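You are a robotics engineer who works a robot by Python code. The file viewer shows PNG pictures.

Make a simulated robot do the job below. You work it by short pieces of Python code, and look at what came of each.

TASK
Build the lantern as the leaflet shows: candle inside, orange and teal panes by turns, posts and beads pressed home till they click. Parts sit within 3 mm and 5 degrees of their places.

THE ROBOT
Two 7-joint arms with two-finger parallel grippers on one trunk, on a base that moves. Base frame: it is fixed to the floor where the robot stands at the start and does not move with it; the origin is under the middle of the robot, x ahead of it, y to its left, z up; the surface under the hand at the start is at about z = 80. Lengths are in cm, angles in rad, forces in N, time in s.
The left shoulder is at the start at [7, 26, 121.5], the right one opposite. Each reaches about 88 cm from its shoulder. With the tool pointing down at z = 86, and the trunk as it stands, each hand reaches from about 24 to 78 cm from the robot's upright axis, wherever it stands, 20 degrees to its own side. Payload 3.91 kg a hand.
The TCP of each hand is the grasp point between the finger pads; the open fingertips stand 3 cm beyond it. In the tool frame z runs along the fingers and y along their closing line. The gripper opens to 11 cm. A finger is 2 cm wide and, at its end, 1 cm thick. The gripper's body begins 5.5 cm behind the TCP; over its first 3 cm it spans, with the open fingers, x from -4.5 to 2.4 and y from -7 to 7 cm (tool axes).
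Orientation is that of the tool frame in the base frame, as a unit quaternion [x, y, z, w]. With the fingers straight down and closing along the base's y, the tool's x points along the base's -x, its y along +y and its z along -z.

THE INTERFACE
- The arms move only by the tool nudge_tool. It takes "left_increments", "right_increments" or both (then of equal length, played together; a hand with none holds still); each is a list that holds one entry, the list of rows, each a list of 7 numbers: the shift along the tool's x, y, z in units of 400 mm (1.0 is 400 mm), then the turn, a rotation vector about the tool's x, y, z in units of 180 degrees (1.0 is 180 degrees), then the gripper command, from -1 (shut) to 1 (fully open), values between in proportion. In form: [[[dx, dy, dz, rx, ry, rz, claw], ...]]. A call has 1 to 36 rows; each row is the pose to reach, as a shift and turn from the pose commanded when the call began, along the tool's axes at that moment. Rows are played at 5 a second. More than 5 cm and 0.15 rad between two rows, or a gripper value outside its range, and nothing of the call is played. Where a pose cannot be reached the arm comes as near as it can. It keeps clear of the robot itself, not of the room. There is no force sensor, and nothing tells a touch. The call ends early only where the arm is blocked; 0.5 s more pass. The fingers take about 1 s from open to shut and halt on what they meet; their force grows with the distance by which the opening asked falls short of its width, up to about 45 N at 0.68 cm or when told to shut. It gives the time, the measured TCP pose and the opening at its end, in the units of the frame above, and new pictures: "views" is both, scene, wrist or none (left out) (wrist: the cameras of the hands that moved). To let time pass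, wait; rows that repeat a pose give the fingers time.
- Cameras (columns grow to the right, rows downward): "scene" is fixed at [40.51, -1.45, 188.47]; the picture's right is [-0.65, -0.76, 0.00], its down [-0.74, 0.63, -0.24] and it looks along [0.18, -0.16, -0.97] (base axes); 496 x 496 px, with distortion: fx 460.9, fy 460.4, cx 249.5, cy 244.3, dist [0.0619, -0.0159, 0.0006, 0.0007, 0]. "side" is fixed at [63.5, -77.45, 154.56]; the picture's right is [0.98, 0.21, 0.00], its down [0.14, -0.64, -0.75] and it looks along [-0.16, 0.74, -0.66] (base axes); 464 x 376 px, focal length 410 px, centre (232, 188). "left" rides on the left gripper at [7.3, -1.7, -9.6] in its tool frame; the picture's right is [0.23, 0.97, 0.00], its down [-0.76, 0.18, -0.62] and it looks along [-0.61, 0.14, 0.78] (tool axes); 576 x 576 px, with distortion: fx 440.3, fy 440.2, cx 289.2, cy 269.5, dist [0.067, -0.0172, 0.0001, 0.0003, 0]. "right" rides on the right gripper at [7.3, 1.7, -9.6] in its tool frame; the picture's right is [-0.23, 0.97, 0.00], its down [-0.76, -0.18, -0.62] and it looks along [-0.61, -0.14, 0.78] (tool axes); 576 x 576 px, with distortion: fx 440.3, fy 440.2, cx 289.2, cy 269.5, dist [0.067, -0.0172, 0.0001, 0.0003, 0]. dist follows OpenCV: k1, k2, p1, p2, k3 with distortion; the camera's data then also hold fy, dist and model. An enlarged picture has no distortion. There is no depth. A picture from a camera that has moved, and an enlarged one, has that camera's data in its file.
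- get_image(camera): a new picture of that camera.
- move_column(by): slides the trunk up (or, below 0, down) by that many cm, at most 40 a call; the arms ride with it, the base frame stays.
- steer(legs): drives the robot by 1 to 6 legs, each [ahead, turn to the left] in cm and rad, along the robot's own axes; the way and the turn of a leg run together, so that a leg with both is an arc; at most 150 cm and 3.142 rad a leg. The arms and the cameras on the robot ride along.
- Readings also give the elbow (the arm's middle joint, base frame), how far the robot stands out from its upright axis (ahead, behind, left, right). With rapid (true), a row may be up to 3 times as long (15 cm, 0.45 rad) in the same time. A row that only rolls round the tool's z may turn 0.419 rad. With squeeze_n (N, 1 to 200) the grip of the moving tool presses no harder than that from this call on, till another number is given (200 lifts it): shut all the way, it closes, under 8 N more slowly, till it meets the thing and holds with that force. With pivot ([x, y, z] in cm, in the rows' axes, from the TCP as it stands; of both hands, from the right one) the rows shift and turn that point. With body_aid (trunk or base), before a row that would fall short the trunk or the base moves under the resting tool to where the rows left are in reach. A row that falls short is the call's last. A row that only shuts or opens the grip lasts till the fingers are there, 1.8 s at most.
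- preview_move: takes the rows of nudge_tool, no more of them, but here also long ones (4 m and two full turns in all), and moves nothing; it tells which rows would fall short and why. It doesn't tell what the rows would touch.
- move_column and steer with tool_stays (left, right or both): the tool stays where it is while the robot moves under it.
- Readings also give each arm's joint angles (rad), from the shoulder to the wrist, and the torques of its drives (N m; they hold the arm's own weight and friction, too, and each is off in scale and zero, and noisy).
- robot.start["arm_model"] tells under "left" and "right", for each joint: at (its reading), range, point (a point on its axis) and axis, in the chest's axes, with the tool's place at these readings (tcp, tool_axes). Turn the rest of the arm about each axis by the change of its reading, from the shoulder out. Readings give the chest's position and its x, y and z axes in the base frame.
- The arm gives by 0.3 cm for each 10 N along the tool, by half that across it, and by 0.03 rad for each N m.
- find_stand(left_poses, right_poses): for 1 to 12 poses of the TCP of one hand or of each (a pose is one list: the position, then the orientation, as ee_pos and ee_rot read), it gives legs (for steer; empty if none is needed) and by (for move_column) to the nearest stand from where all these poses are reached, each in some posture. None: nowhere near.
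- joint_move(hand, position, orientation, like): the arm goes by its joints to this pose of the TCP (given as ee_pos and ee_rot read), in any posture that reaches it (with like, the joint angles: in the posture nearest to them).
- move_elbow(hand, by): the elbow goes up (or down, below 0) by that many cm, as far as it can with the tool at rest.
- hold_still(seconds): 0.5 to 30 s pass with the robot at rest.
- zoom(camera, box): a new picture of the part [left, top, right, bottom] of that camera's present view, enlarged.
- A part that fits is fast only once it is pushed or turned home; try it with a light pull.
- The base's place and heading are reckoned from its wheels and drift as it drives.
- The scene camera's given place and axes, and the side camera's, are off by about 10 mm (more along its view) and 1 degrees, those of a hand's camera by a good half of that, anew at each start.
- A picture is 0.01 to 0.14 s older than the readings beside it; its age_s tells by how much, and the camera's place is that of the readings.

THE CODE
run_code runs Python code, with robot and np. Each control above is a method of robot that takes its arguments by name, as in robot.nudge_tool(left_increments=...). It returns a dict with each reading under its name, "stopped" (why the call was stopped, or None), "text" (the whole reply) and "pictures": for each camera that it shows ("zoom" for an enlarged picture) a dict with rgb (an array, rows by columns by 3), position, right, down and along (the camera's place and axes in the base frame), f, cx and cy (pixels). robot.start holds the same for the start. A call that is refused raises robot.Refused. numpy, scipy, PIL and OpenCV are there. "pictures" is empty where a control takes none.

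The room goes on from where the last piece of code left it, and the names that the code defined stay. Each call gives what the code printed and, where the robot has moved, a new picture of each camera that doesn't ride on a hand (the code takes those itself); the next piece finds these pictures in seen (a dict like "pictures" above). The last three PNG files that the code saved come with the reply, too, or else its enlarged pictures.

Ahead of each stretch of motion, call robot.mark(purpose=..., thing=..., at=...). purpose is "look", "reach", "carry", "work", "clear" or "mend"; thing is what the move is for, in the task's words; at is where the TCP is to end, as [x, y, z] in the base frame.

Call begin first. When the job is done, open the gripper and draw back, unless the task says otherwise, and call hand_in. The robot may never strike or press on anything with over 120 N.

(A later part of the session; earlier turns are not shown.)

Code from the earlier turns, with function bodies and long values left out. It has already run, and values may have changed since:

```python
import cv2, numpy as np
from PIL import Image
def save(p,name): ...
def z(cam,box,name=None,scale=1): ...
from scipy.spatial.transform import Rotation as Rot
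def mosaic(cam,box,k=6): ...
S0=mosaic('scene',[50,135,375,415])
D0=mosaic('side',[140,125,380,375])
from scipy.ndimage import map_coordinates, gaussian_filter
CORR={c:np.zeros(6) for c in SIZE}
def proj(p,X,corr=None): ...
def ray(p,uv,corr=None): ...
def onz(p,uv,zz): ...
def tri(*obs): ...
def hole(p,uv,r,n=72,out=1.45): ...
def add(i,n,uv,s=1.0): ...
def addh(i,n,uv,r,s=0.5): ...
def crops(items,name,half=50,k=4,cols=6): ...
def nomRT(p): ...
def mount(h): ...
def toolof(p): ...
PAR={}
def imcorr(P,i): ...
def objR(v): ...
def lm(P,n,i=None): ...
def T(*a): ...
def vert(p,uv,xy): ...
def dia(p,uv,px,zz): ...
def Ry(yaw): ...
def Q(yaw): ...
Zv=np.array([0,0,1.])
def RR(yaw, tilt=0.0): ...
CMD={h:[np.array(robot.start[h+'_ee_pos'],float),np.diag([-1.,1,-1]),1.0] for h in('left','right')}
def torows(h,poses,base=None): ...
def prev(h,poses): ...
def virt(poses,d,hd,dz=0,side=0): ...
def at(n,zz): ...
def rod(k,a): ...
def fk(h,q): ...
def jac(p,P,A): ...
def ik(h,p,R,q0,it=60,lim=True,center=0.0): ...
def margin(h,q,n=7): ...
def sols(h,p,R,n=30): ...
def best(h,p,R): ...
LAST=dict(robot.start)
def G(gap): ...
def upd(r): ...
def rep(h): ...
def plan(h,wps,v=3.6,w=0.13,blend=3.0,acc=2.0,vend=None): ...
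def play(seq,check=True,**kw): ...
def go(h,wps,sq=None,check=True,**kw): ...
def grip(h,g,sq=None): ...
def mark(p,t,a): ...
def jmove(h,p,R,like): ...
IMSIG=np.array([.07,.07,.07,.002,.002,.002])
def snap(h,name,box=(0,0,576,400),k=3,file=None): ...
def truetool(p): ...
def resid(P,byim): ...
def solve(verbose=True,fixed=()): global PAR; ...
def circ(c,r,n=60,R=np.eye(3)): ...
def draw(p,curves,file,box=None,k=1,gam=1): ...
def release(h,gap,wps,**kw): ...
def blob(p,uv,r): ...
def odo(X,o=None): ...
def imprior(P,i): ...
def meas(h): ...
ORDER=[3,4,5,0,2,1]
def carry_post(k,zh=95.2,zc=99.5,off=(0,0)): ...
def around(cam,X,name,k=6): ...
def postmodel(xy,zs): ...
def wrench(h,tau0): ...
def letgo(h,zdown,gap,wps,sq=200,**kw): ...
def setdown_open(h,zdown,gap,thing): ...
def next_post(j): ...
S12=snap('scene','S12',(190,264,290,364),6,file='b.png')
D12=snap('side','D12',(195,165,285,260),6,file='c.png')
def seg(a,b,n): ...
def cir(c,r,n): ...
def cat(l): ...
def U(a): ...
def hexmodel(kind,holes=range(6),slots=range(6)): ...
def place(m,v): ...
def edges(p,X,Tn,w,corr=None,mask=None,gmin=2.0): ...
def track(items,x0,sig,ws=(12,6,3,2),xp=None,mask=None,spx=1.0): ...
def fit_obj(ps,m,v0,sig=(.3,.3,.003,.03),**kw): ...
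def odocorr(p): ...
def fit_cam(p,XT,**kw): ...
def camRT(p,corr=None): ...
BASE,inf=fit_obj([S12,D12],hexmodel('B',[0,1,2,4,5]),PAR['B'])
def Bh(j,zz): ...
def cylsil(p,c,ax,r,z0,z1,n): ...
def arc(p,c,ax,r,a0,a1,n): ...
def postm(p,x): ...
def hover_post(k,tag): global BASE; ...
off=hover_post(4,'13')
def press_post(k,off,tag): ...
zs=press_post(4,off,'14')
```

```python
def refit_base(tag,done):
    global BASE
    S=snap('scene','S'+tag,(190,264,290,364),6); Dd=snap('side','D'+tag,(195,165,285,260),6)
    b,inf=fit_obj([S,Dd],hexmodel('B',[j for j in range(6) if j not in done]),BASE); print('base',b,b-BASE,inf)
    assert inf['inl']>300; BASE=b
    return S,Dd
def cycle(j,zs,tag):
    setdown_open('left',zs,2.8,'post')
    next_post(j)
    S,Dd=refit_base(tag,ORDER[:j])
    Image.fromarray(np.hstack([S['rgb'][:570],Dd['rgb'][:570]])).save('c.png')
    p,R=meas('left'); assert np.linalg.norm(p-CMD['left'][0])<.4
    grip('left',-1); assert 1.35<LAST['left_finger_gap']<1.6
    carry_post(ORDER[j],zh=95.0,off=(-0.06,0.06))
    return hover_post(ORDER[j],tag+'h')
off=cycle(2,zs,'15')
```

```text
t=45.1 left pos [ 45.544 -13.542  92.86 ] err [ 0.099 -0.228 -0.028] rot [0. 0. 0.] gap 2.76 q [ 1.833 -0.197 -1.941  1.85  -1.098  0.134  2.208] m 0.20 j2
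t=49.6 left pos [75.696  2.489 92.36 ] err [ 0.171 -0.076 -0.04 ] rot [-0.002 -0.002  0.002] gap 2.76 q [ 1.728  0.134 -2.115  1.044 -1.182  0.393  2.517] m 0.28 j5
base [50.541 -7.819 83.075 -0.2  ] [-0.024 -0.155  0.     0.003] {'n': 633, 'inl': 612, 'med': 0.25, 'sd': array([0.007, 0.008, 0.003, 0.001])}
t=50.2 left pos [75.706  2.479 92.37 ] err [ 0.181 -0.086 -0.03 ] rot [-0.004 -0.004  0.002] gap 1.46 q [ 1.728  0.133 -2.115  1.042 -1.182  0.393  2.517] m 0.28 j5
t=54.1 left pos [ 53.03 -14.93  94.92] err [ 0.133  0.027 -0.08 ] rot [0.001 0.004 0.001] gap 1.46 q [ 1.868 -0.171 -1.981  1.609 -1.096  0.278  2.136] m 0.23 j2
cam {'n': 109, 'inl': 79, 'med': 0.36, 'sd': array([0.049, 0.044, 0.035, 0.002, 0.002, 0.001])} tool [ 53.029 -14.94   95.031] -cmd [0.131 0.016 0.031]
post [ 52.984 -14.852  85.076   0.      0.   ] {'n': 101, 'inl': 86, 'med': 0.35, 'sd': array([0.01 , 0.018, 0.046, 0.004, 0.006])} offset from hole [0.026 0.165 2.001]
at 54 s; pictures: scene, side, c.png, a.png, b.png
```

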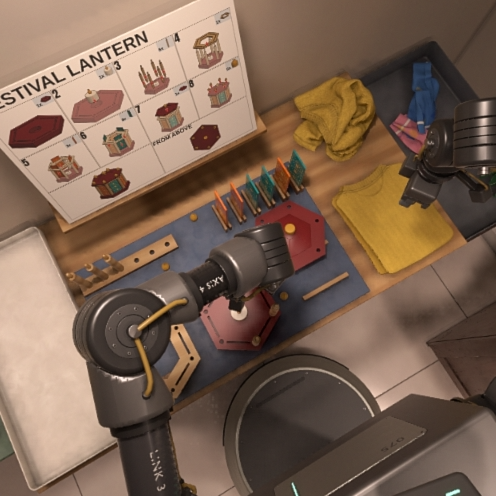

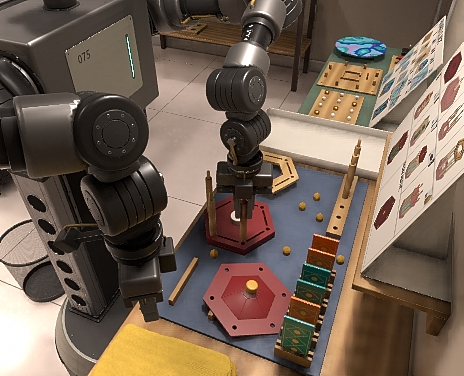

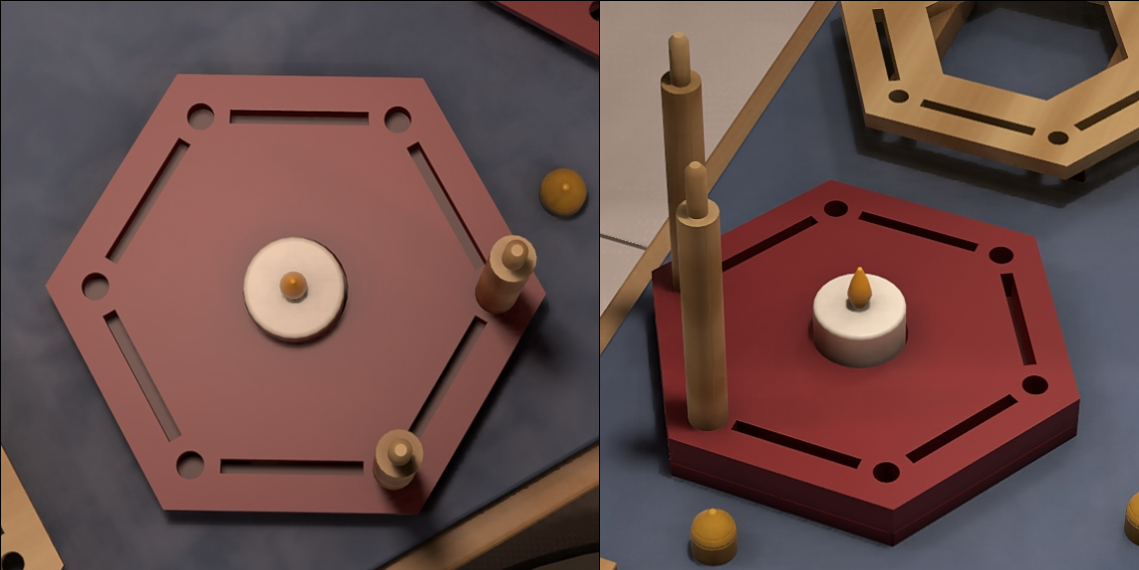

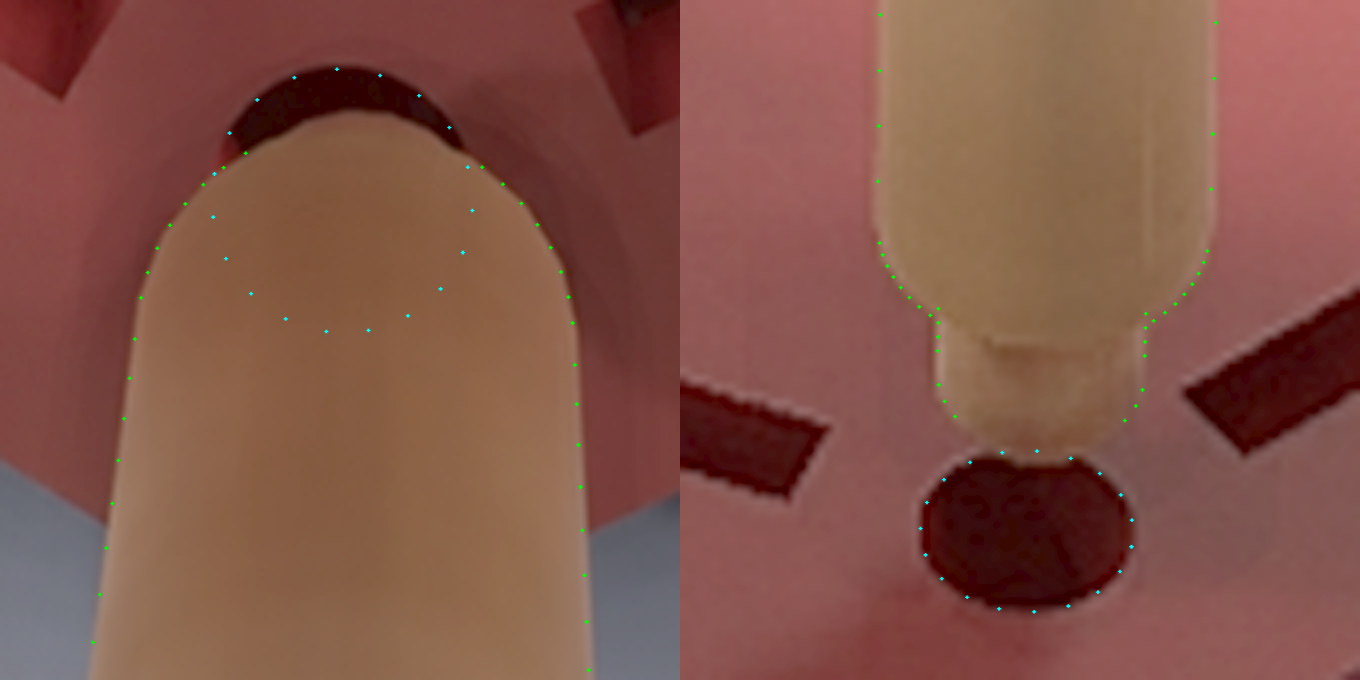

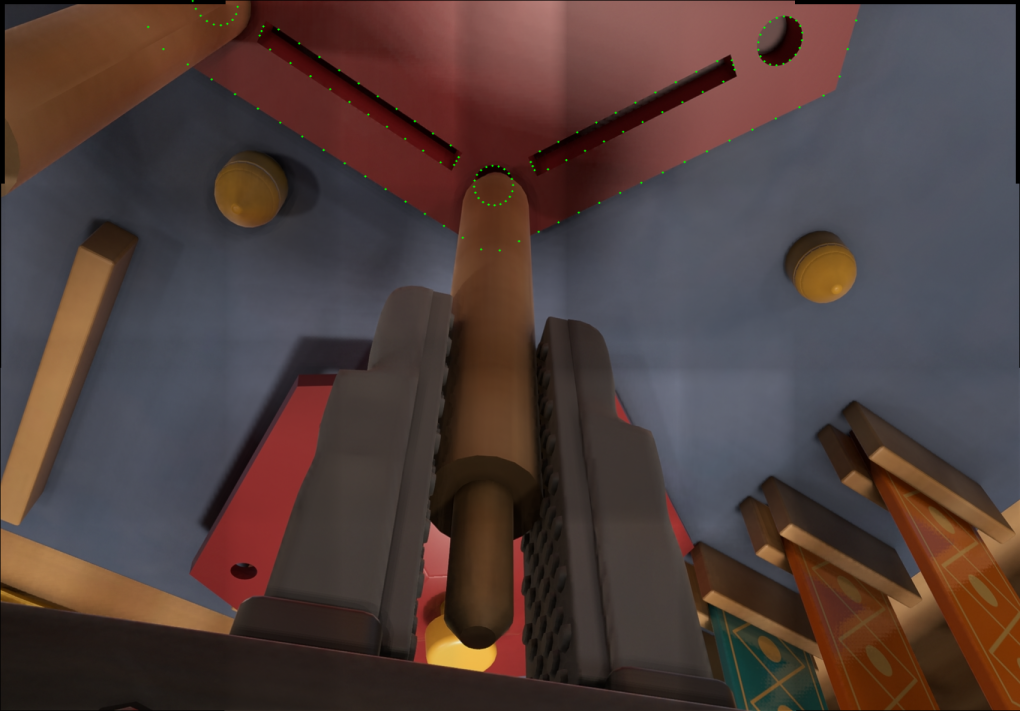

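```python
zs=press_post(5,off*[1,.8,1],'16')
```

```text
t=55.8 left pos [ 53.022 -15.17   93.04 ] err [ 0.15  -0.081  0.891] rot [-0.002  0.001  0.004] gap 1.46 q [ 1.834 -0.19  -2.021  1.583 -1.066  0.253  2.133] m 0.21 j2
press force [-0.719  3.284 23.046]
t=56.9 left pos [ 53.021 -15.1    93.11 ] err [ 0.15  -0.011 -0.239] rot [-0.007 -0.002  0.001] gap 1.46 q [ 1.838 -0.182 -2.011  1.604 -1.066  0.243  2.142] m 0.22 j2
pull force [ 0.519 -0.06  -3.521]
at 57 s; pictures: scene, side, a.png
```

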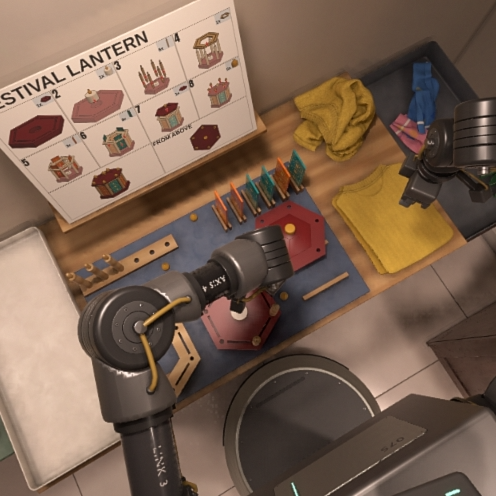

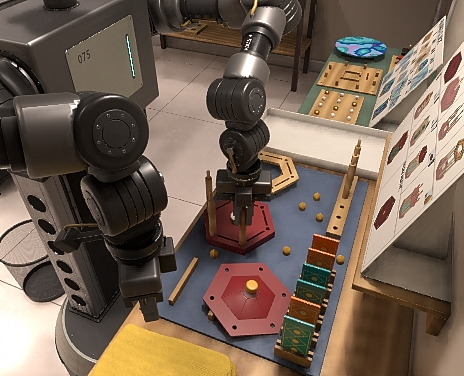

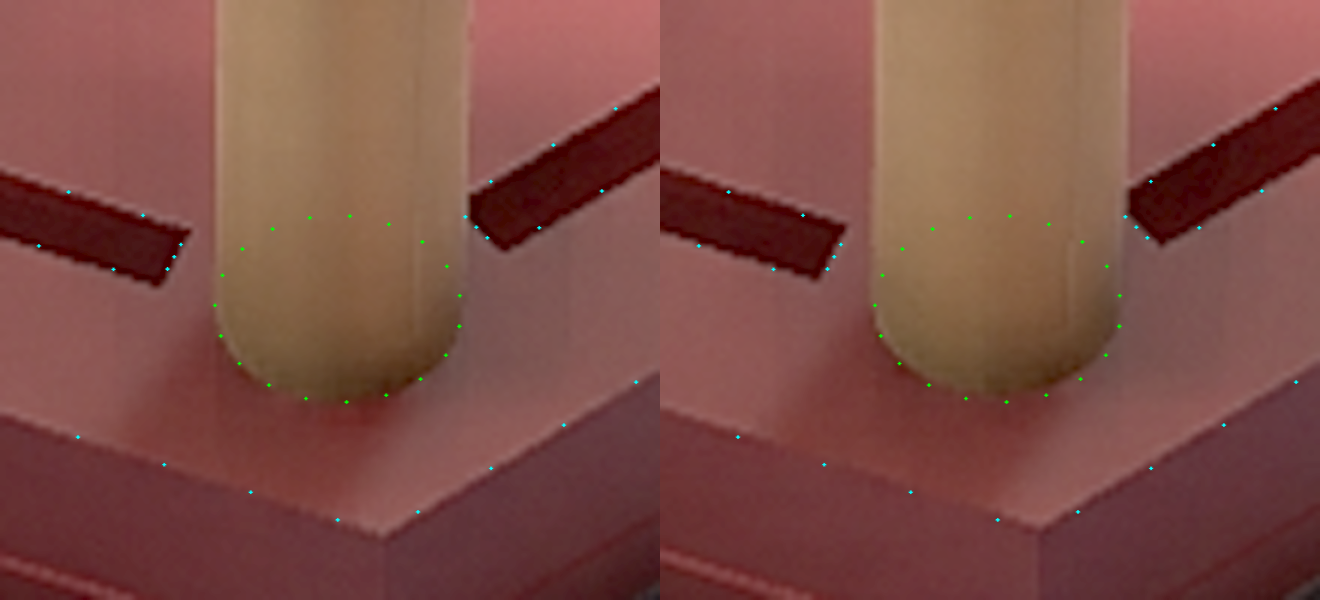

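```python
off=cycle(3,zs,'17')
```

```text
t=57.6 left pos [ 53.062 -15.18   93.05 ] err [ 0.19  -0.091  0.051] rot [0.003 0.    0.001] gap 2.86 q [ 1.836 -0.192 -2.016  1.587 -1.073  0.251  2.135] m 0.21 j2
t=61.9 left pos [76.558  6.522 92.41 ] err [0.255 0.039 0.01 ] rot [-0.002 -0.002  0.002] gap 2.86 q [ 1.738  0.215 -2.129  1.087 -1.169  0.382  2.477] m 0.30 j5
base [50.57  -7.908 83.075 -0.197] [ 0.029 -0.089  0.     0.003] {'n': 589, 'inl': 562, 'med': 0.26, 'sd': array([0.008, 0.008, 0.003, 0.001])}
t=62.6 left pos [76.468  6.592 92.39 ] err [ 0.165  0.108 -0.01 ] rot [-0.    -0.002  0.002] gap 1.45 q [ 1.738  0.218 -2.129  1.091 -1.169  0.379  2.478] m 0.30 j5
t=66.2 left pos [58.217 -9.377 94.93 ] err [ 0.26  -0.046 -0.07 ] rot [-0.     0.003  0.001] gap 1.45 q [ 1.861 -0.017 -2.014  1.625 -1.11   0.269  2.166] m 0.36 j5
cam {'n': 103, 'inl': 74, 'med': 0.4, 'sd': array([0.047, 0.048, 0.048, 0.002, 0.002, 0.002])} tool [58.033 -9.411 95.017] -cmd [ 0.076 -0.08   0.017]
post [58.003 -9.374 85.123 -0.     0.   ] {'n': 100, 'inl': 97, 'med': 0.25, 'sd': array([0.011, 0.016, 0.045, 0.004, 0.005])} offset from hole [-0.014  0.017  2.048]
at 66 s; pictures: scene, side, c.png, a.png, b.png
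```

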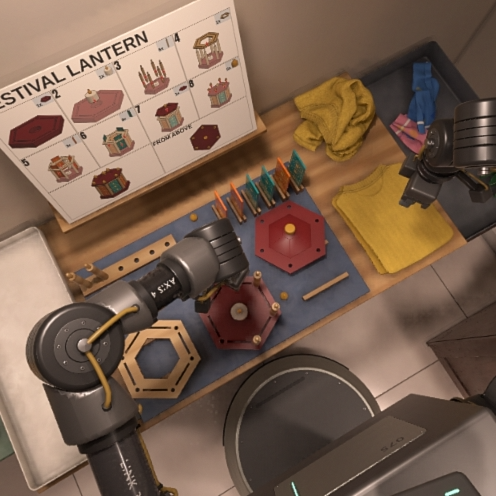

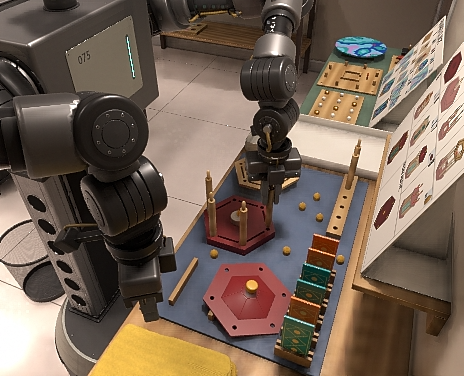

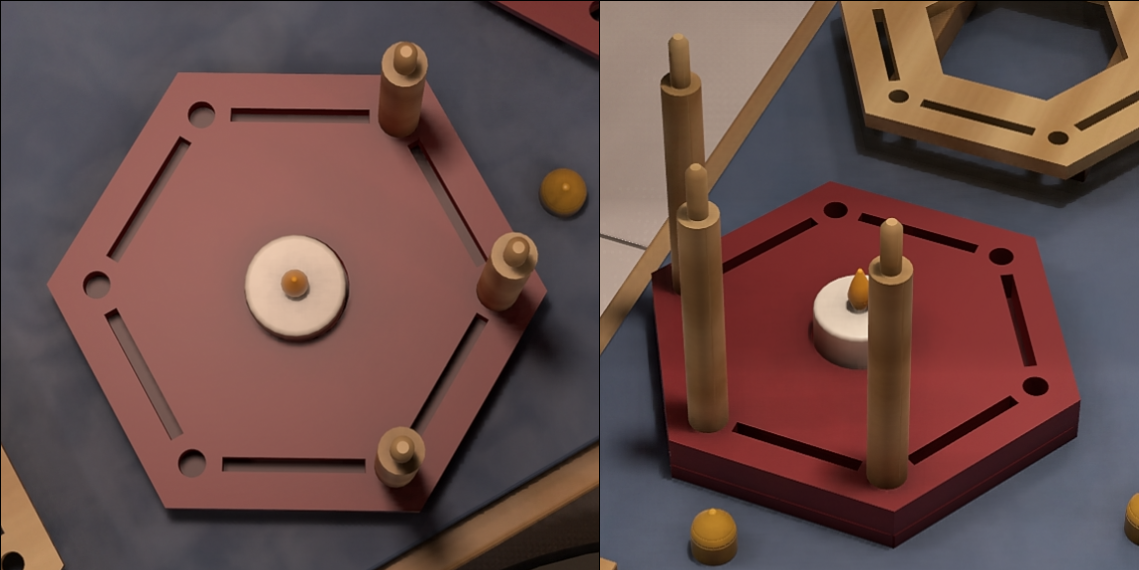

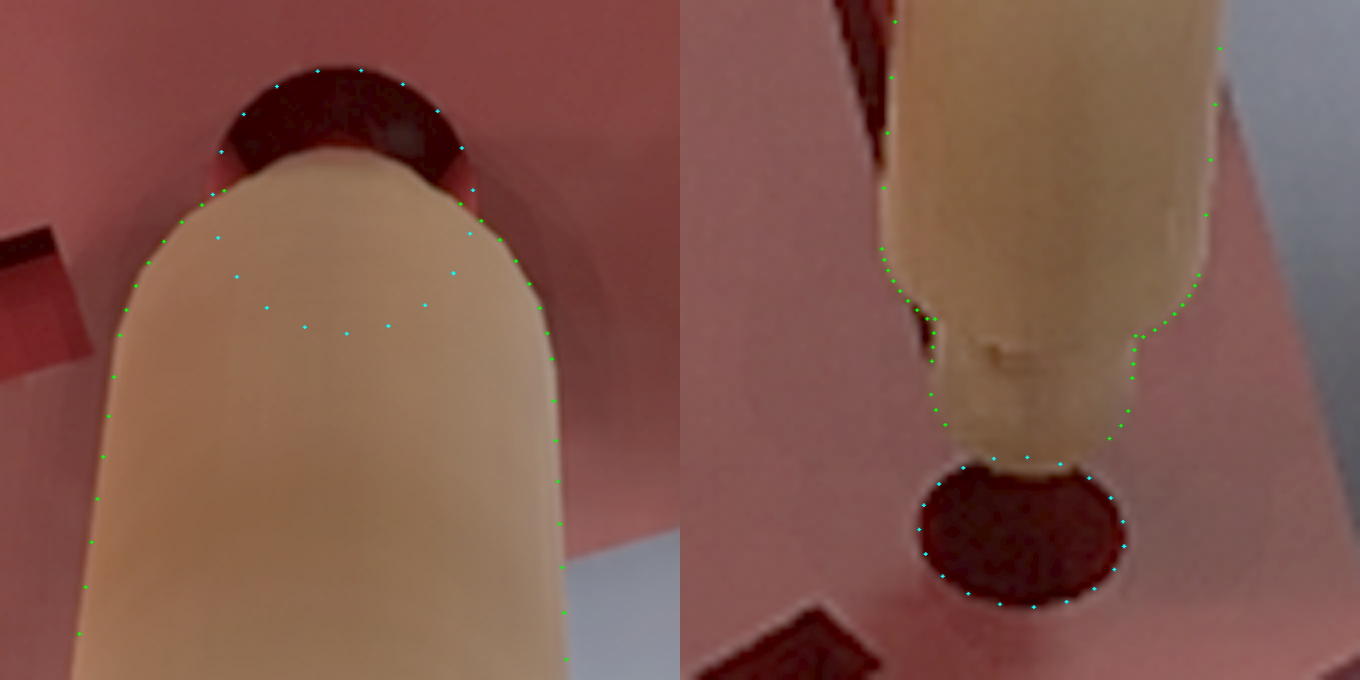

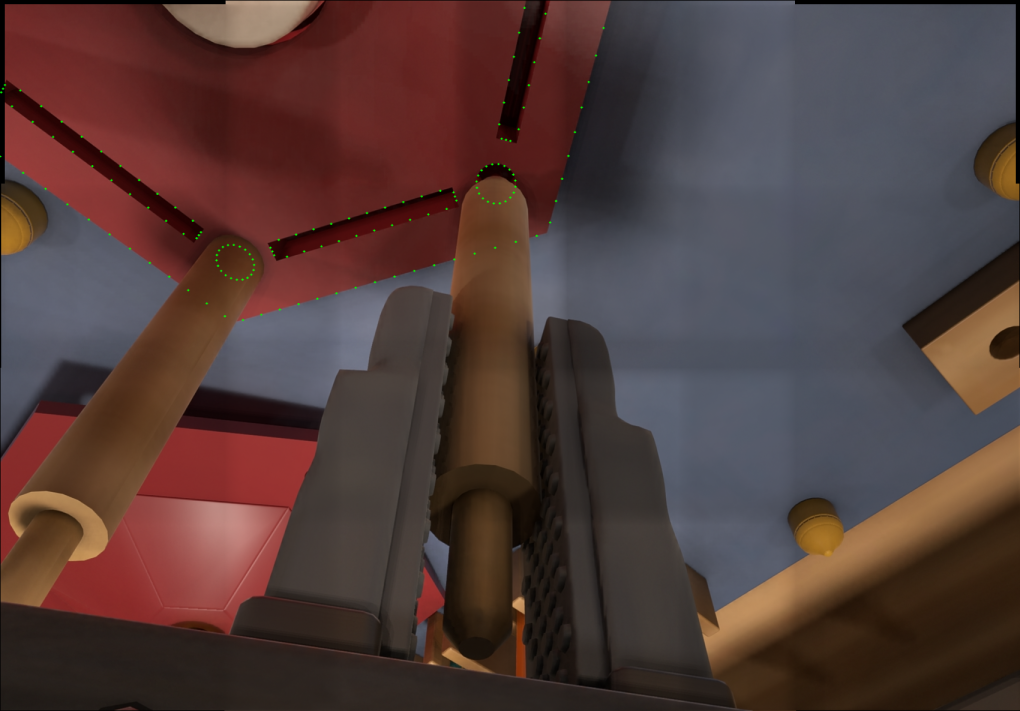

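```python
zs=press_post(0,off,'18')
```

```text
t=68.0 left pos [58.097 -9.498 92.9  ] err [ 0.127 -0.15   0.798] rot [0.    0.    0.001] gap 1.45 q [ 1.827 -0.03  -2.051  1.607 -1.072  0.243  2.162] m 0.37 j2
press force [-1.358  1.395 21.307]
t=69.2 left pos [58.026 -9.328 93.13 ] err [ 0.056  0.02  -0.172] rot [ 0.001 -0.006  0.002] gap 1.45 q [ 1.836 -0.028 -2.042  1.625 -1.08   0.232  2.176] m 0.37 j2
pull force [ 1.055 -0.113 -5.182]
at 69 s; pictures: scene, side, a.png
```

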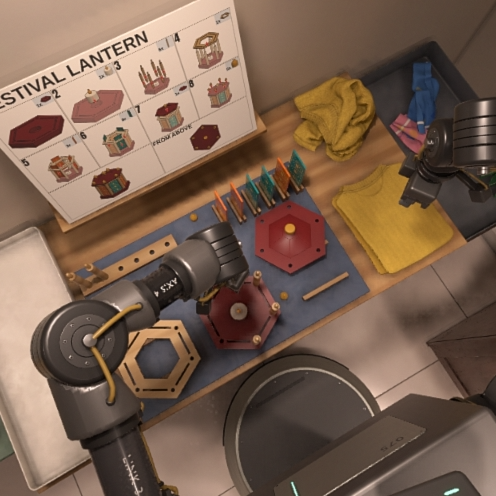

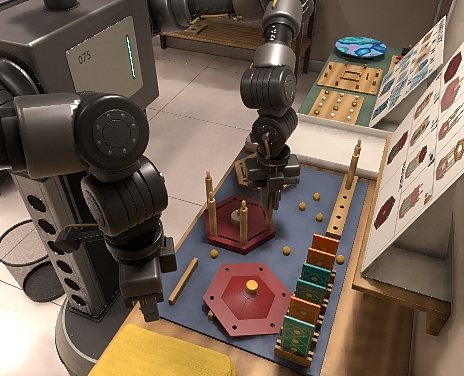

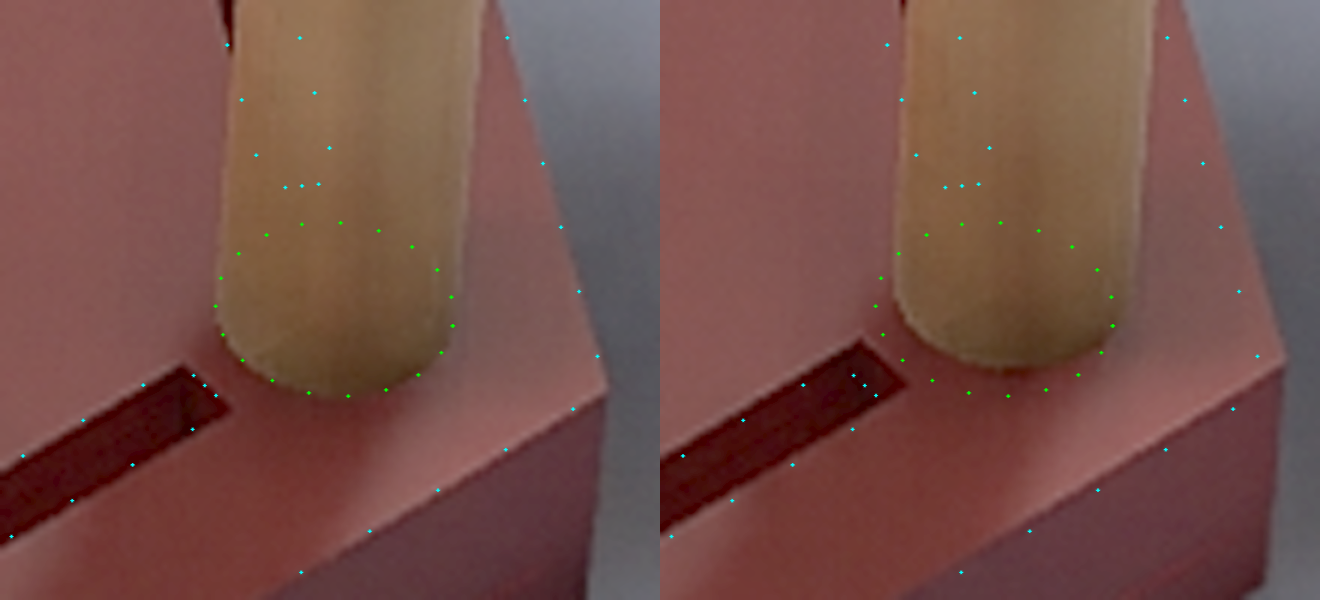

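```python
off=cycle(4,zs,'19')
```

```text
t=70.2 left pos [58.157 -9.448 93.01 ] err [ 0.186 -0.1    0.058] rot [0.    0.    0.002] gap 2.88 q [ 1.829 -0.028 -2.044  1.616 -1.079  0.237  2.168] m 0.37 j2
t=74.2 left pos [77.151 10.435 92.21 ] err [ 0.075  0.03  -0.19 ] rot [0.    0.004 0.002] gap 2.88 q [ 1.749  0.286 -2.161  1.11  -1.154  0.389  2.428] m 0.31 j5
base [50.744 -7.942 83.075 -0.194] [ 0.174 -0.034  0.     0.003] {'n': 532, 'inl': 497, 'med': 0.29, 'sd': array([0.009, 0.008, 0.003, 0.002])}
t=74.7 left pos [77.181 10.415 92.18 ] err [ 0.105  0.01  -0.22 ] rot [0.    0.004 0.002] gap 1.46 q [ 1.749  0.286 -2.161  1.108 -1.154  0.389  2.428] m 0.31 j5
t=78.9 left pos [48.369 -0.79  95.05 ] err [ 0.144 -0.092  0.05 ] rot [-0.003  0.     0.   ] gap 1.46 q [ 1.878  0.147 -1.957  2.19  -1.119  0.058  2.175] m 0.32 j4
cam {'n': 197, 'inl': 151, 'med': 0.33, 'sd': array([0.043, 0.045, 0.022, 0.002, 0.002, 0.001])} tool [48.269 -0.798 95.06 ] -cmd [ 0.043 -0.1    0.06 ]
post [48.263 -0.859 85.152 -0.     0.   ] {'n': 100, 'inl': 92, 'med': 0.4, 'sd': array([0.01 , 0.019, 0.043, 0.004, 0.006])} offset from hole [-0.022 -0.101  2.077]
at 79 s; pictures: scene, side, c.png, a.png, b.png
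```

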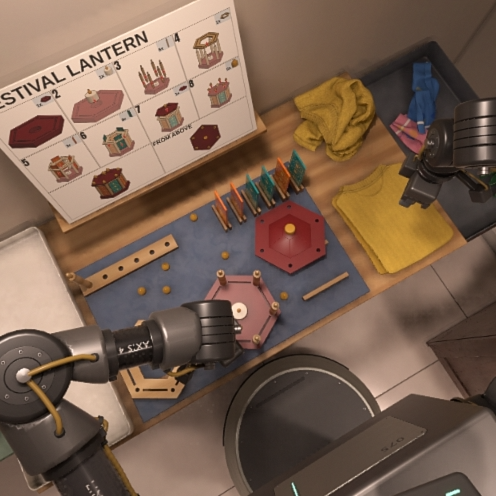

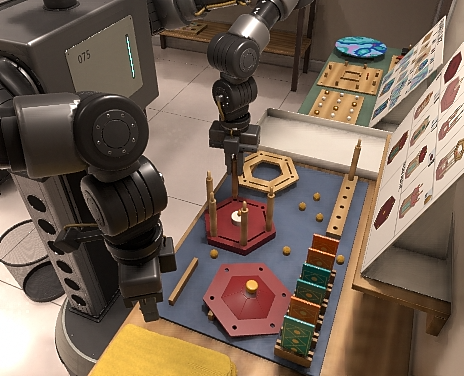

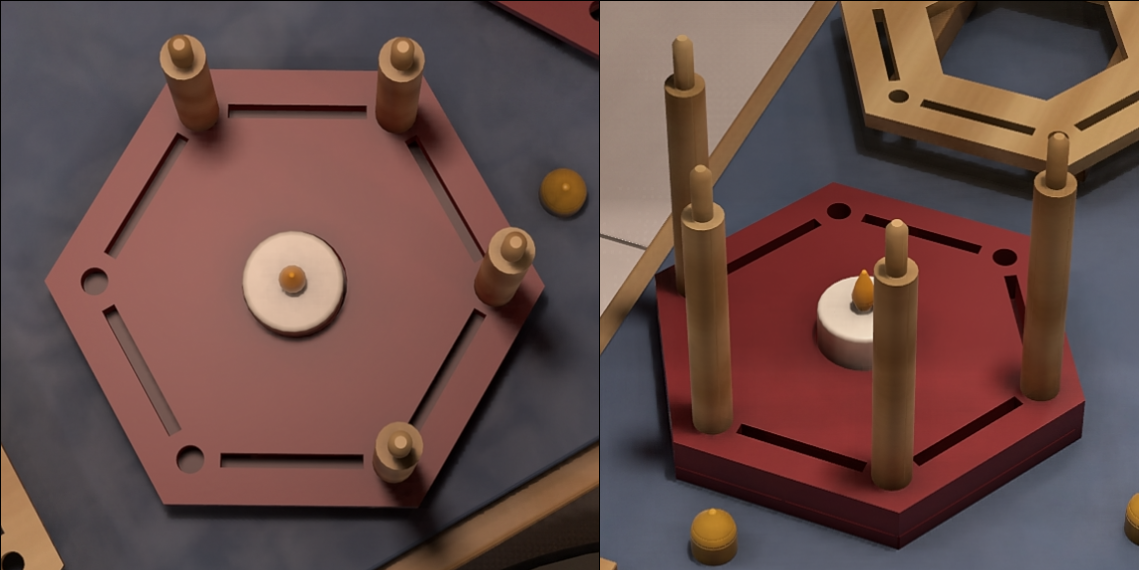

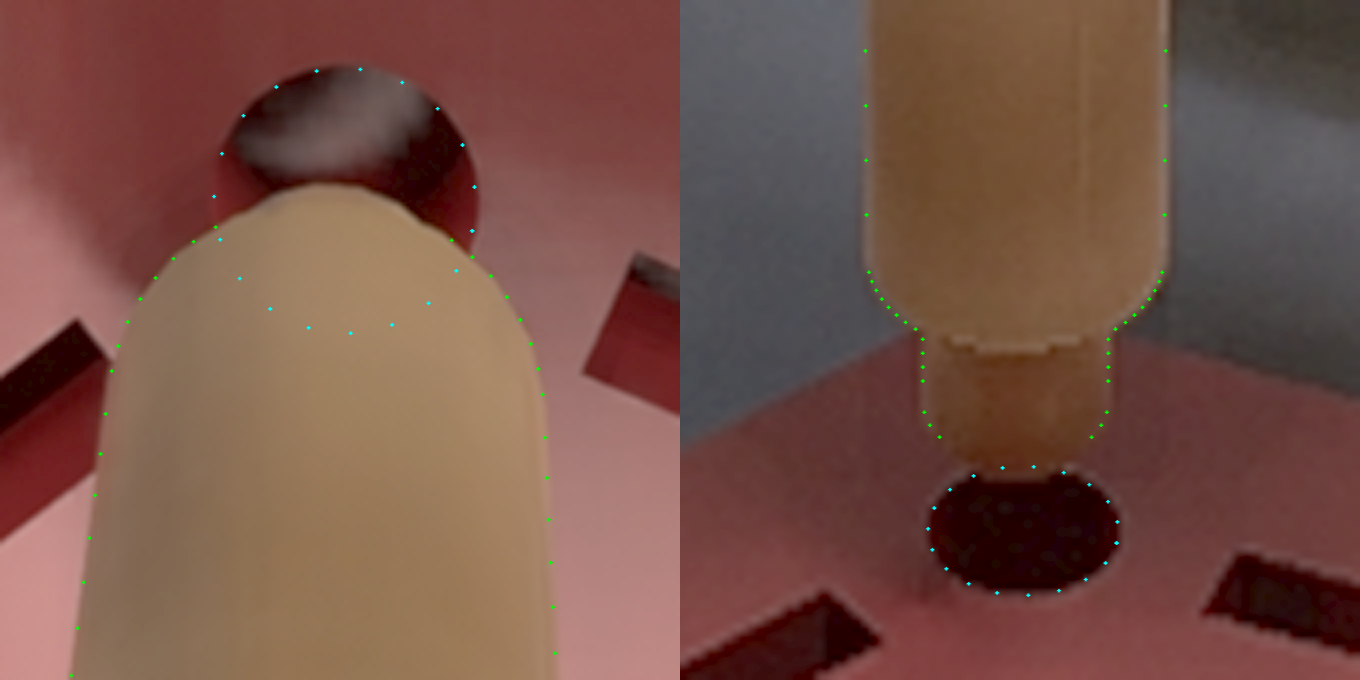

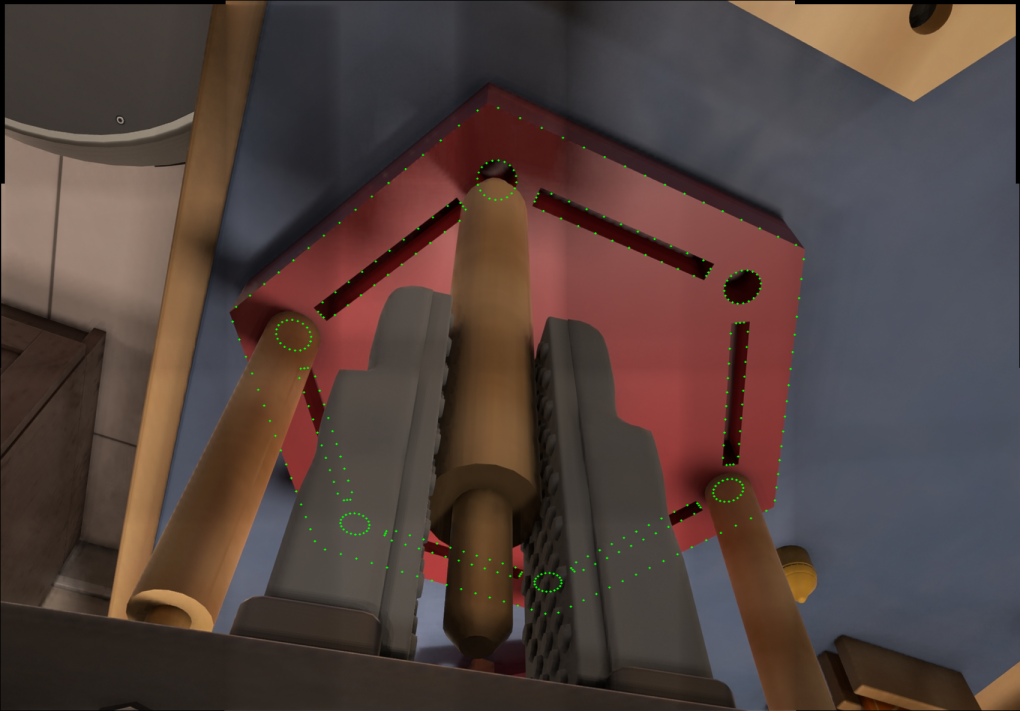

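```python
zs=press_post(2,off,'20')
```

```text
t=80.7 left pos [48.239 -0.75  92.98 ] err [-0.008 -0.153  0.907] rot [ 0.001 -0.001  0.003] gap 1.46 q [ 1.845  0.131 -2.     2.168 -1.098  0.016  2.159] m 0.35 j4
press force [-0.992  1.607 29.756]
t=81.8 left pos [48.359 -0.66  93.02 ] err [ 0.111 -0.062 -0.253] rot [ 0.008 -0.     0.   ] gap 1.46 q [ 1.85   0.127 -1.995  2.168 -1.105  0.028  2.162] m 0.35 j4
pull force [ 0.05  0.03 -5.6 ]
at 82 s; pictures: scene, side, a.png
```

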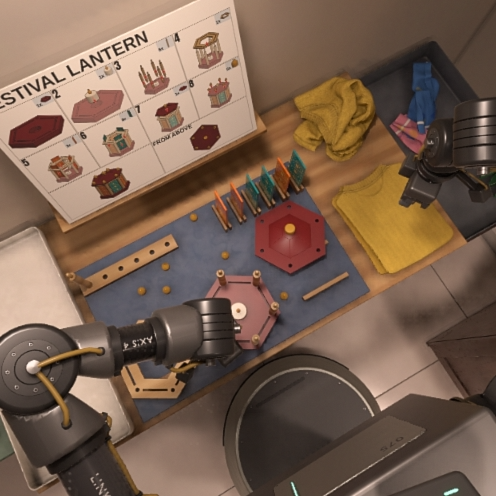

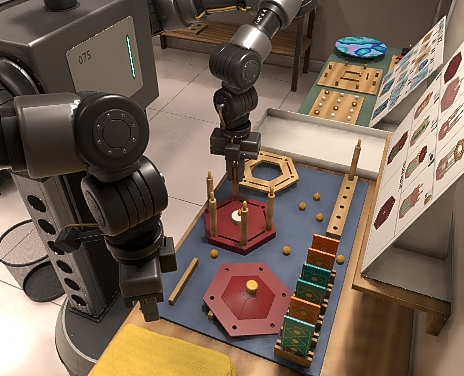

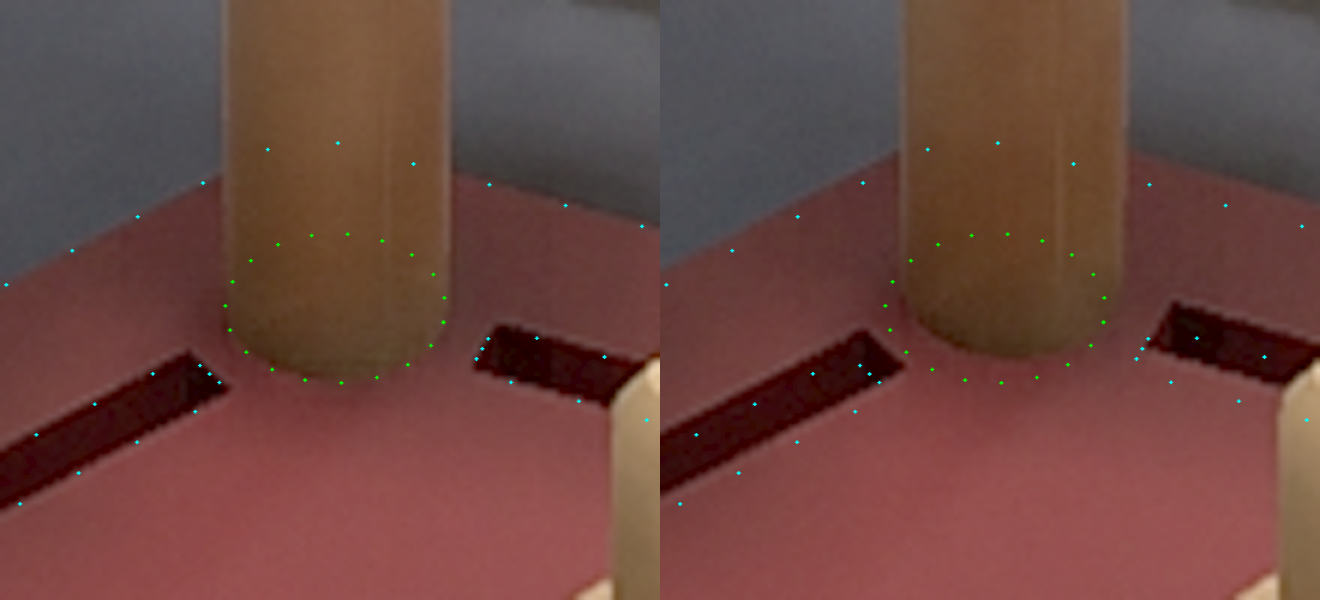

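```python
off=cycle(5,zs,'21')
```

```text
t=82.5 left pos [48.329 -0.7   93.04 ] err [ 0.081 -0.103  0.117] rot [ 0.003 -0.     0.   ] gap 2.88 q [ 1.845  0.134 -1.997  2.171 -1.1    0.016  2.161] m 0.34 j4
t=87.2 left pos [78.014 14.459 92.38 ] err [ 0.154  0.141 -0.02 ] rot [ 0.006 -0.001 -0.   ] gap 2.88 q [ 1.756  0.356 -2.168  1.108 -1.164  0.382  2.353] m 0.30 j5
base [50.755 -7.801 83.075 -0.201] [ 0.011  0.141  0.    -0.007] {'n': 486, 'inl': 450, 'med': 0.31, 'sd': array([0.009, 0.009, 0.003, 0.002])}
t=87.7 left pos [77.904 14.398 92.35 ] err [ 0.044  0.081 -0.05 ] rot [ 0.004 -0.    -0.   ] gap 1.49 q [ 1.756  0.354 -2.166  1.107 -1.164  0.384  2.353] m 0.30 j5
t=91.2 left pos [55.875 -2.147 94.95 ] err [ 0.15  -0.093 -0.05 ] rot [0.001 0.002 0.002] gap 1.49 q [ 1.873  0.166 -2.     1.913 -1.119  0.161  2.244] m 0.35 j5
cam {'n': 103, 'inl': 84, 'med': 0.36, 'sd': array([0.047, 0.051, 0.036, 0.002, 0.002, 0.002])} tool [55.843 -2.107 95.002] -cmd [ 0.118 -0.054  0.002]
post [55.765 -2.039 85.067  0.001  0.001] {'n': 101, 'inl': 93, 'med': 0.31, 'sd': array([0.011, 0.016, 0.047, 0.004, 0.005])} offset from hole [-0.02   0.074  1.991]
at 91 s; pictures: scene, side, c.png, a.png, b.png
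```

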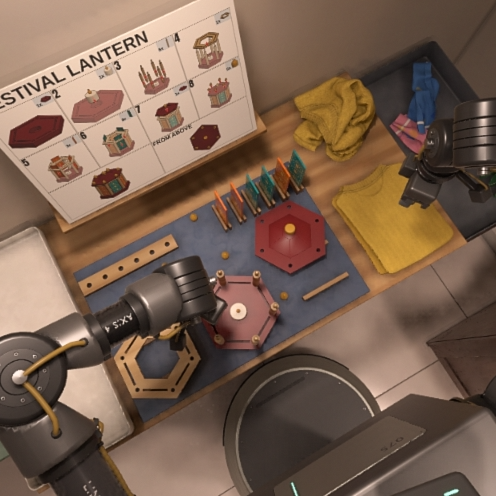

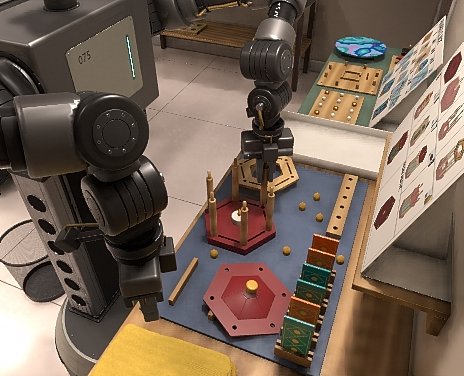

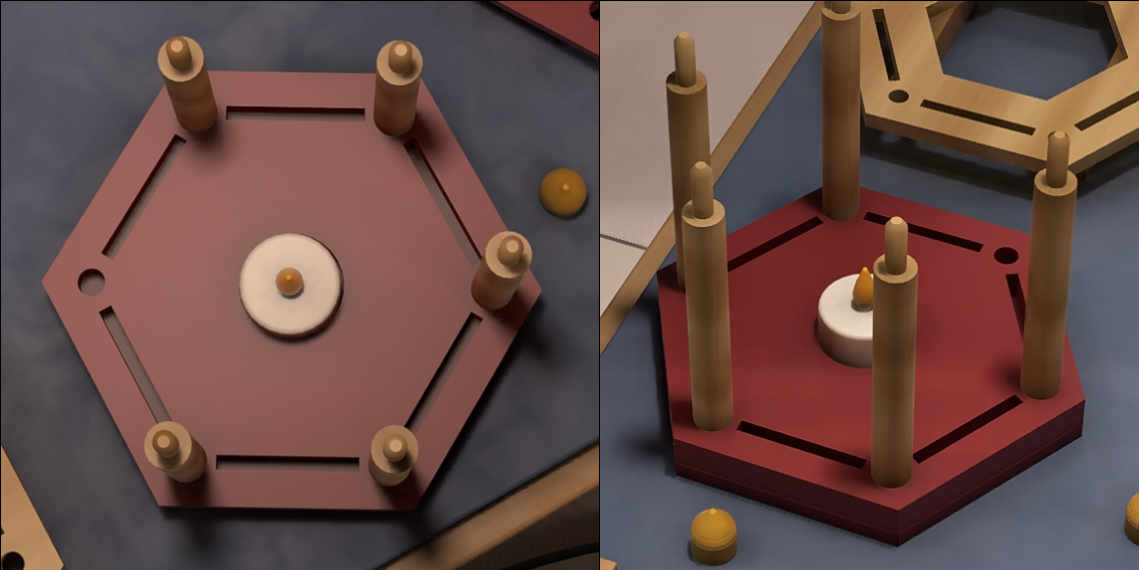

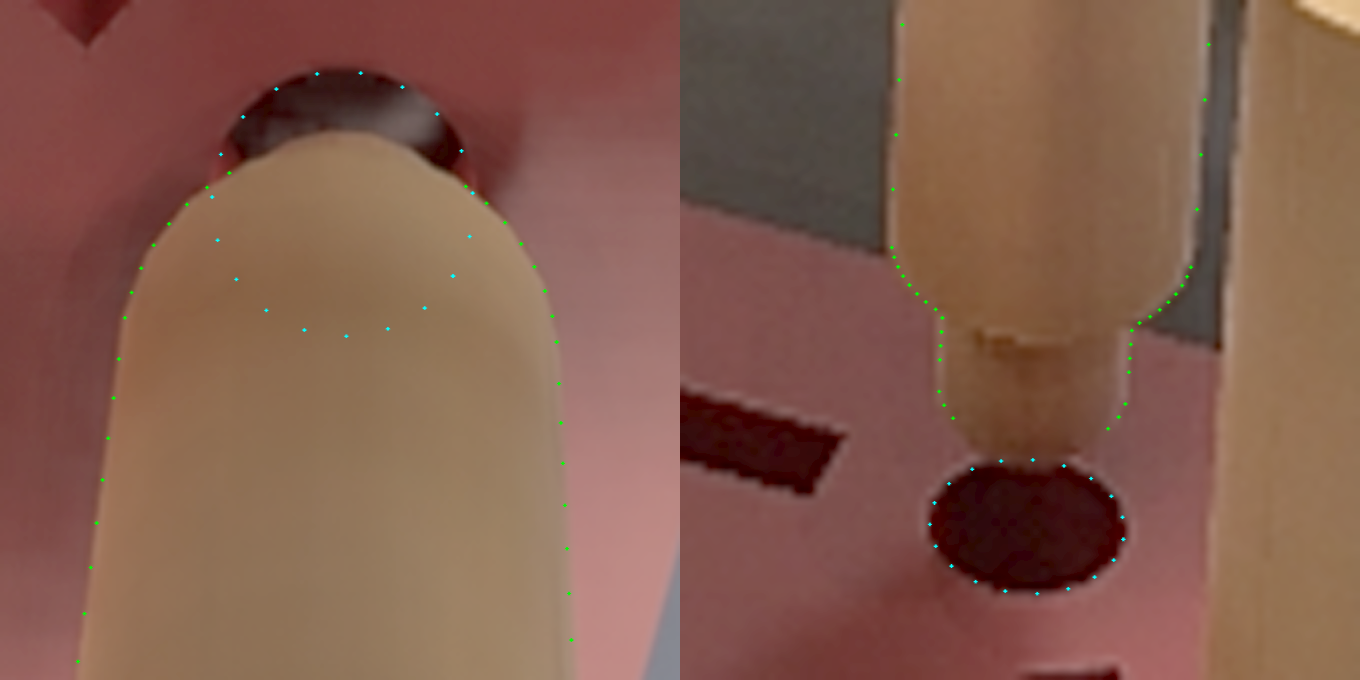

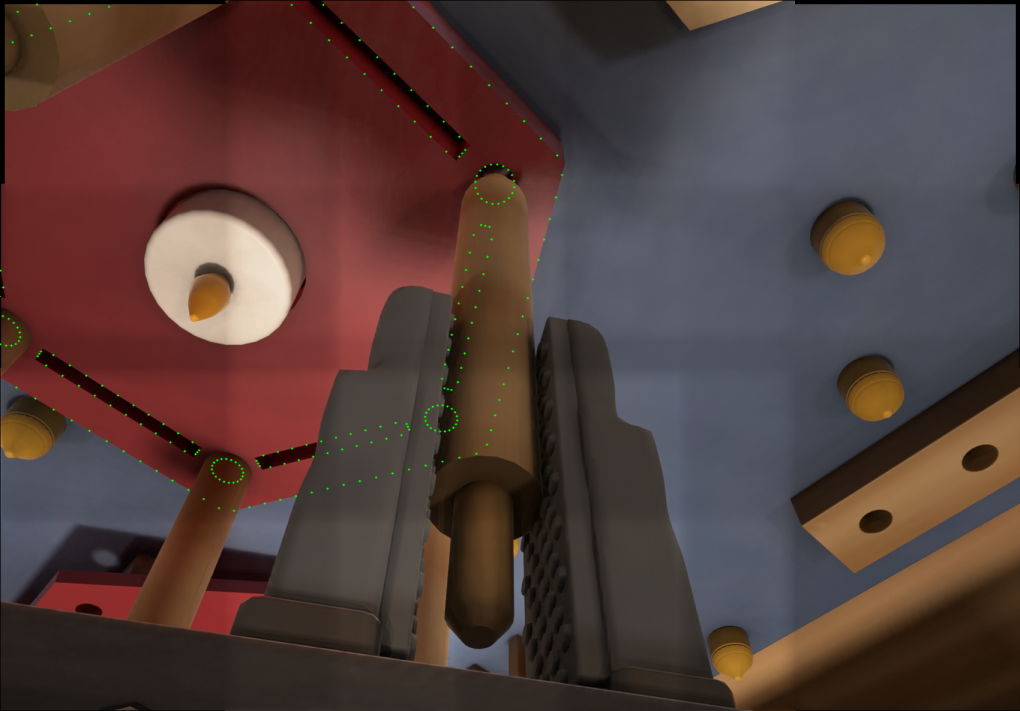

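```python
zs=press_post(1,off,'22')
for tag in('S12','S19'):
    pass
Sg=snap('scene','Sg',(110,312,210,408),6,file='b.png')
```

```text
t=93.0 left pos [55.885 -2.197 93.09 ] err [ 0.14  -0.069  0.931] rot [ 0.002 -0.001  0.002] gap 1.49 q [ 1.829  0.155 -2.016  1.89  -1.114  0.122  2.231] m 0.35 j5
press force [-1.393  5.164 27.56 ]
t=94.3 left pos [55.916 -2.227 93.19 ] err [ 0.17  -0.099 -0.169] rot [ 0.005 -0.003  0.001] gap 1.49 q [ 1.836  0.155 -2.011  1.902 -1.122  0.12   2.243] m 0.34 j5
pull force [-0.294  1.123 -4.125]
at 94 s; pictures: scene, side, a.png, b.png
```

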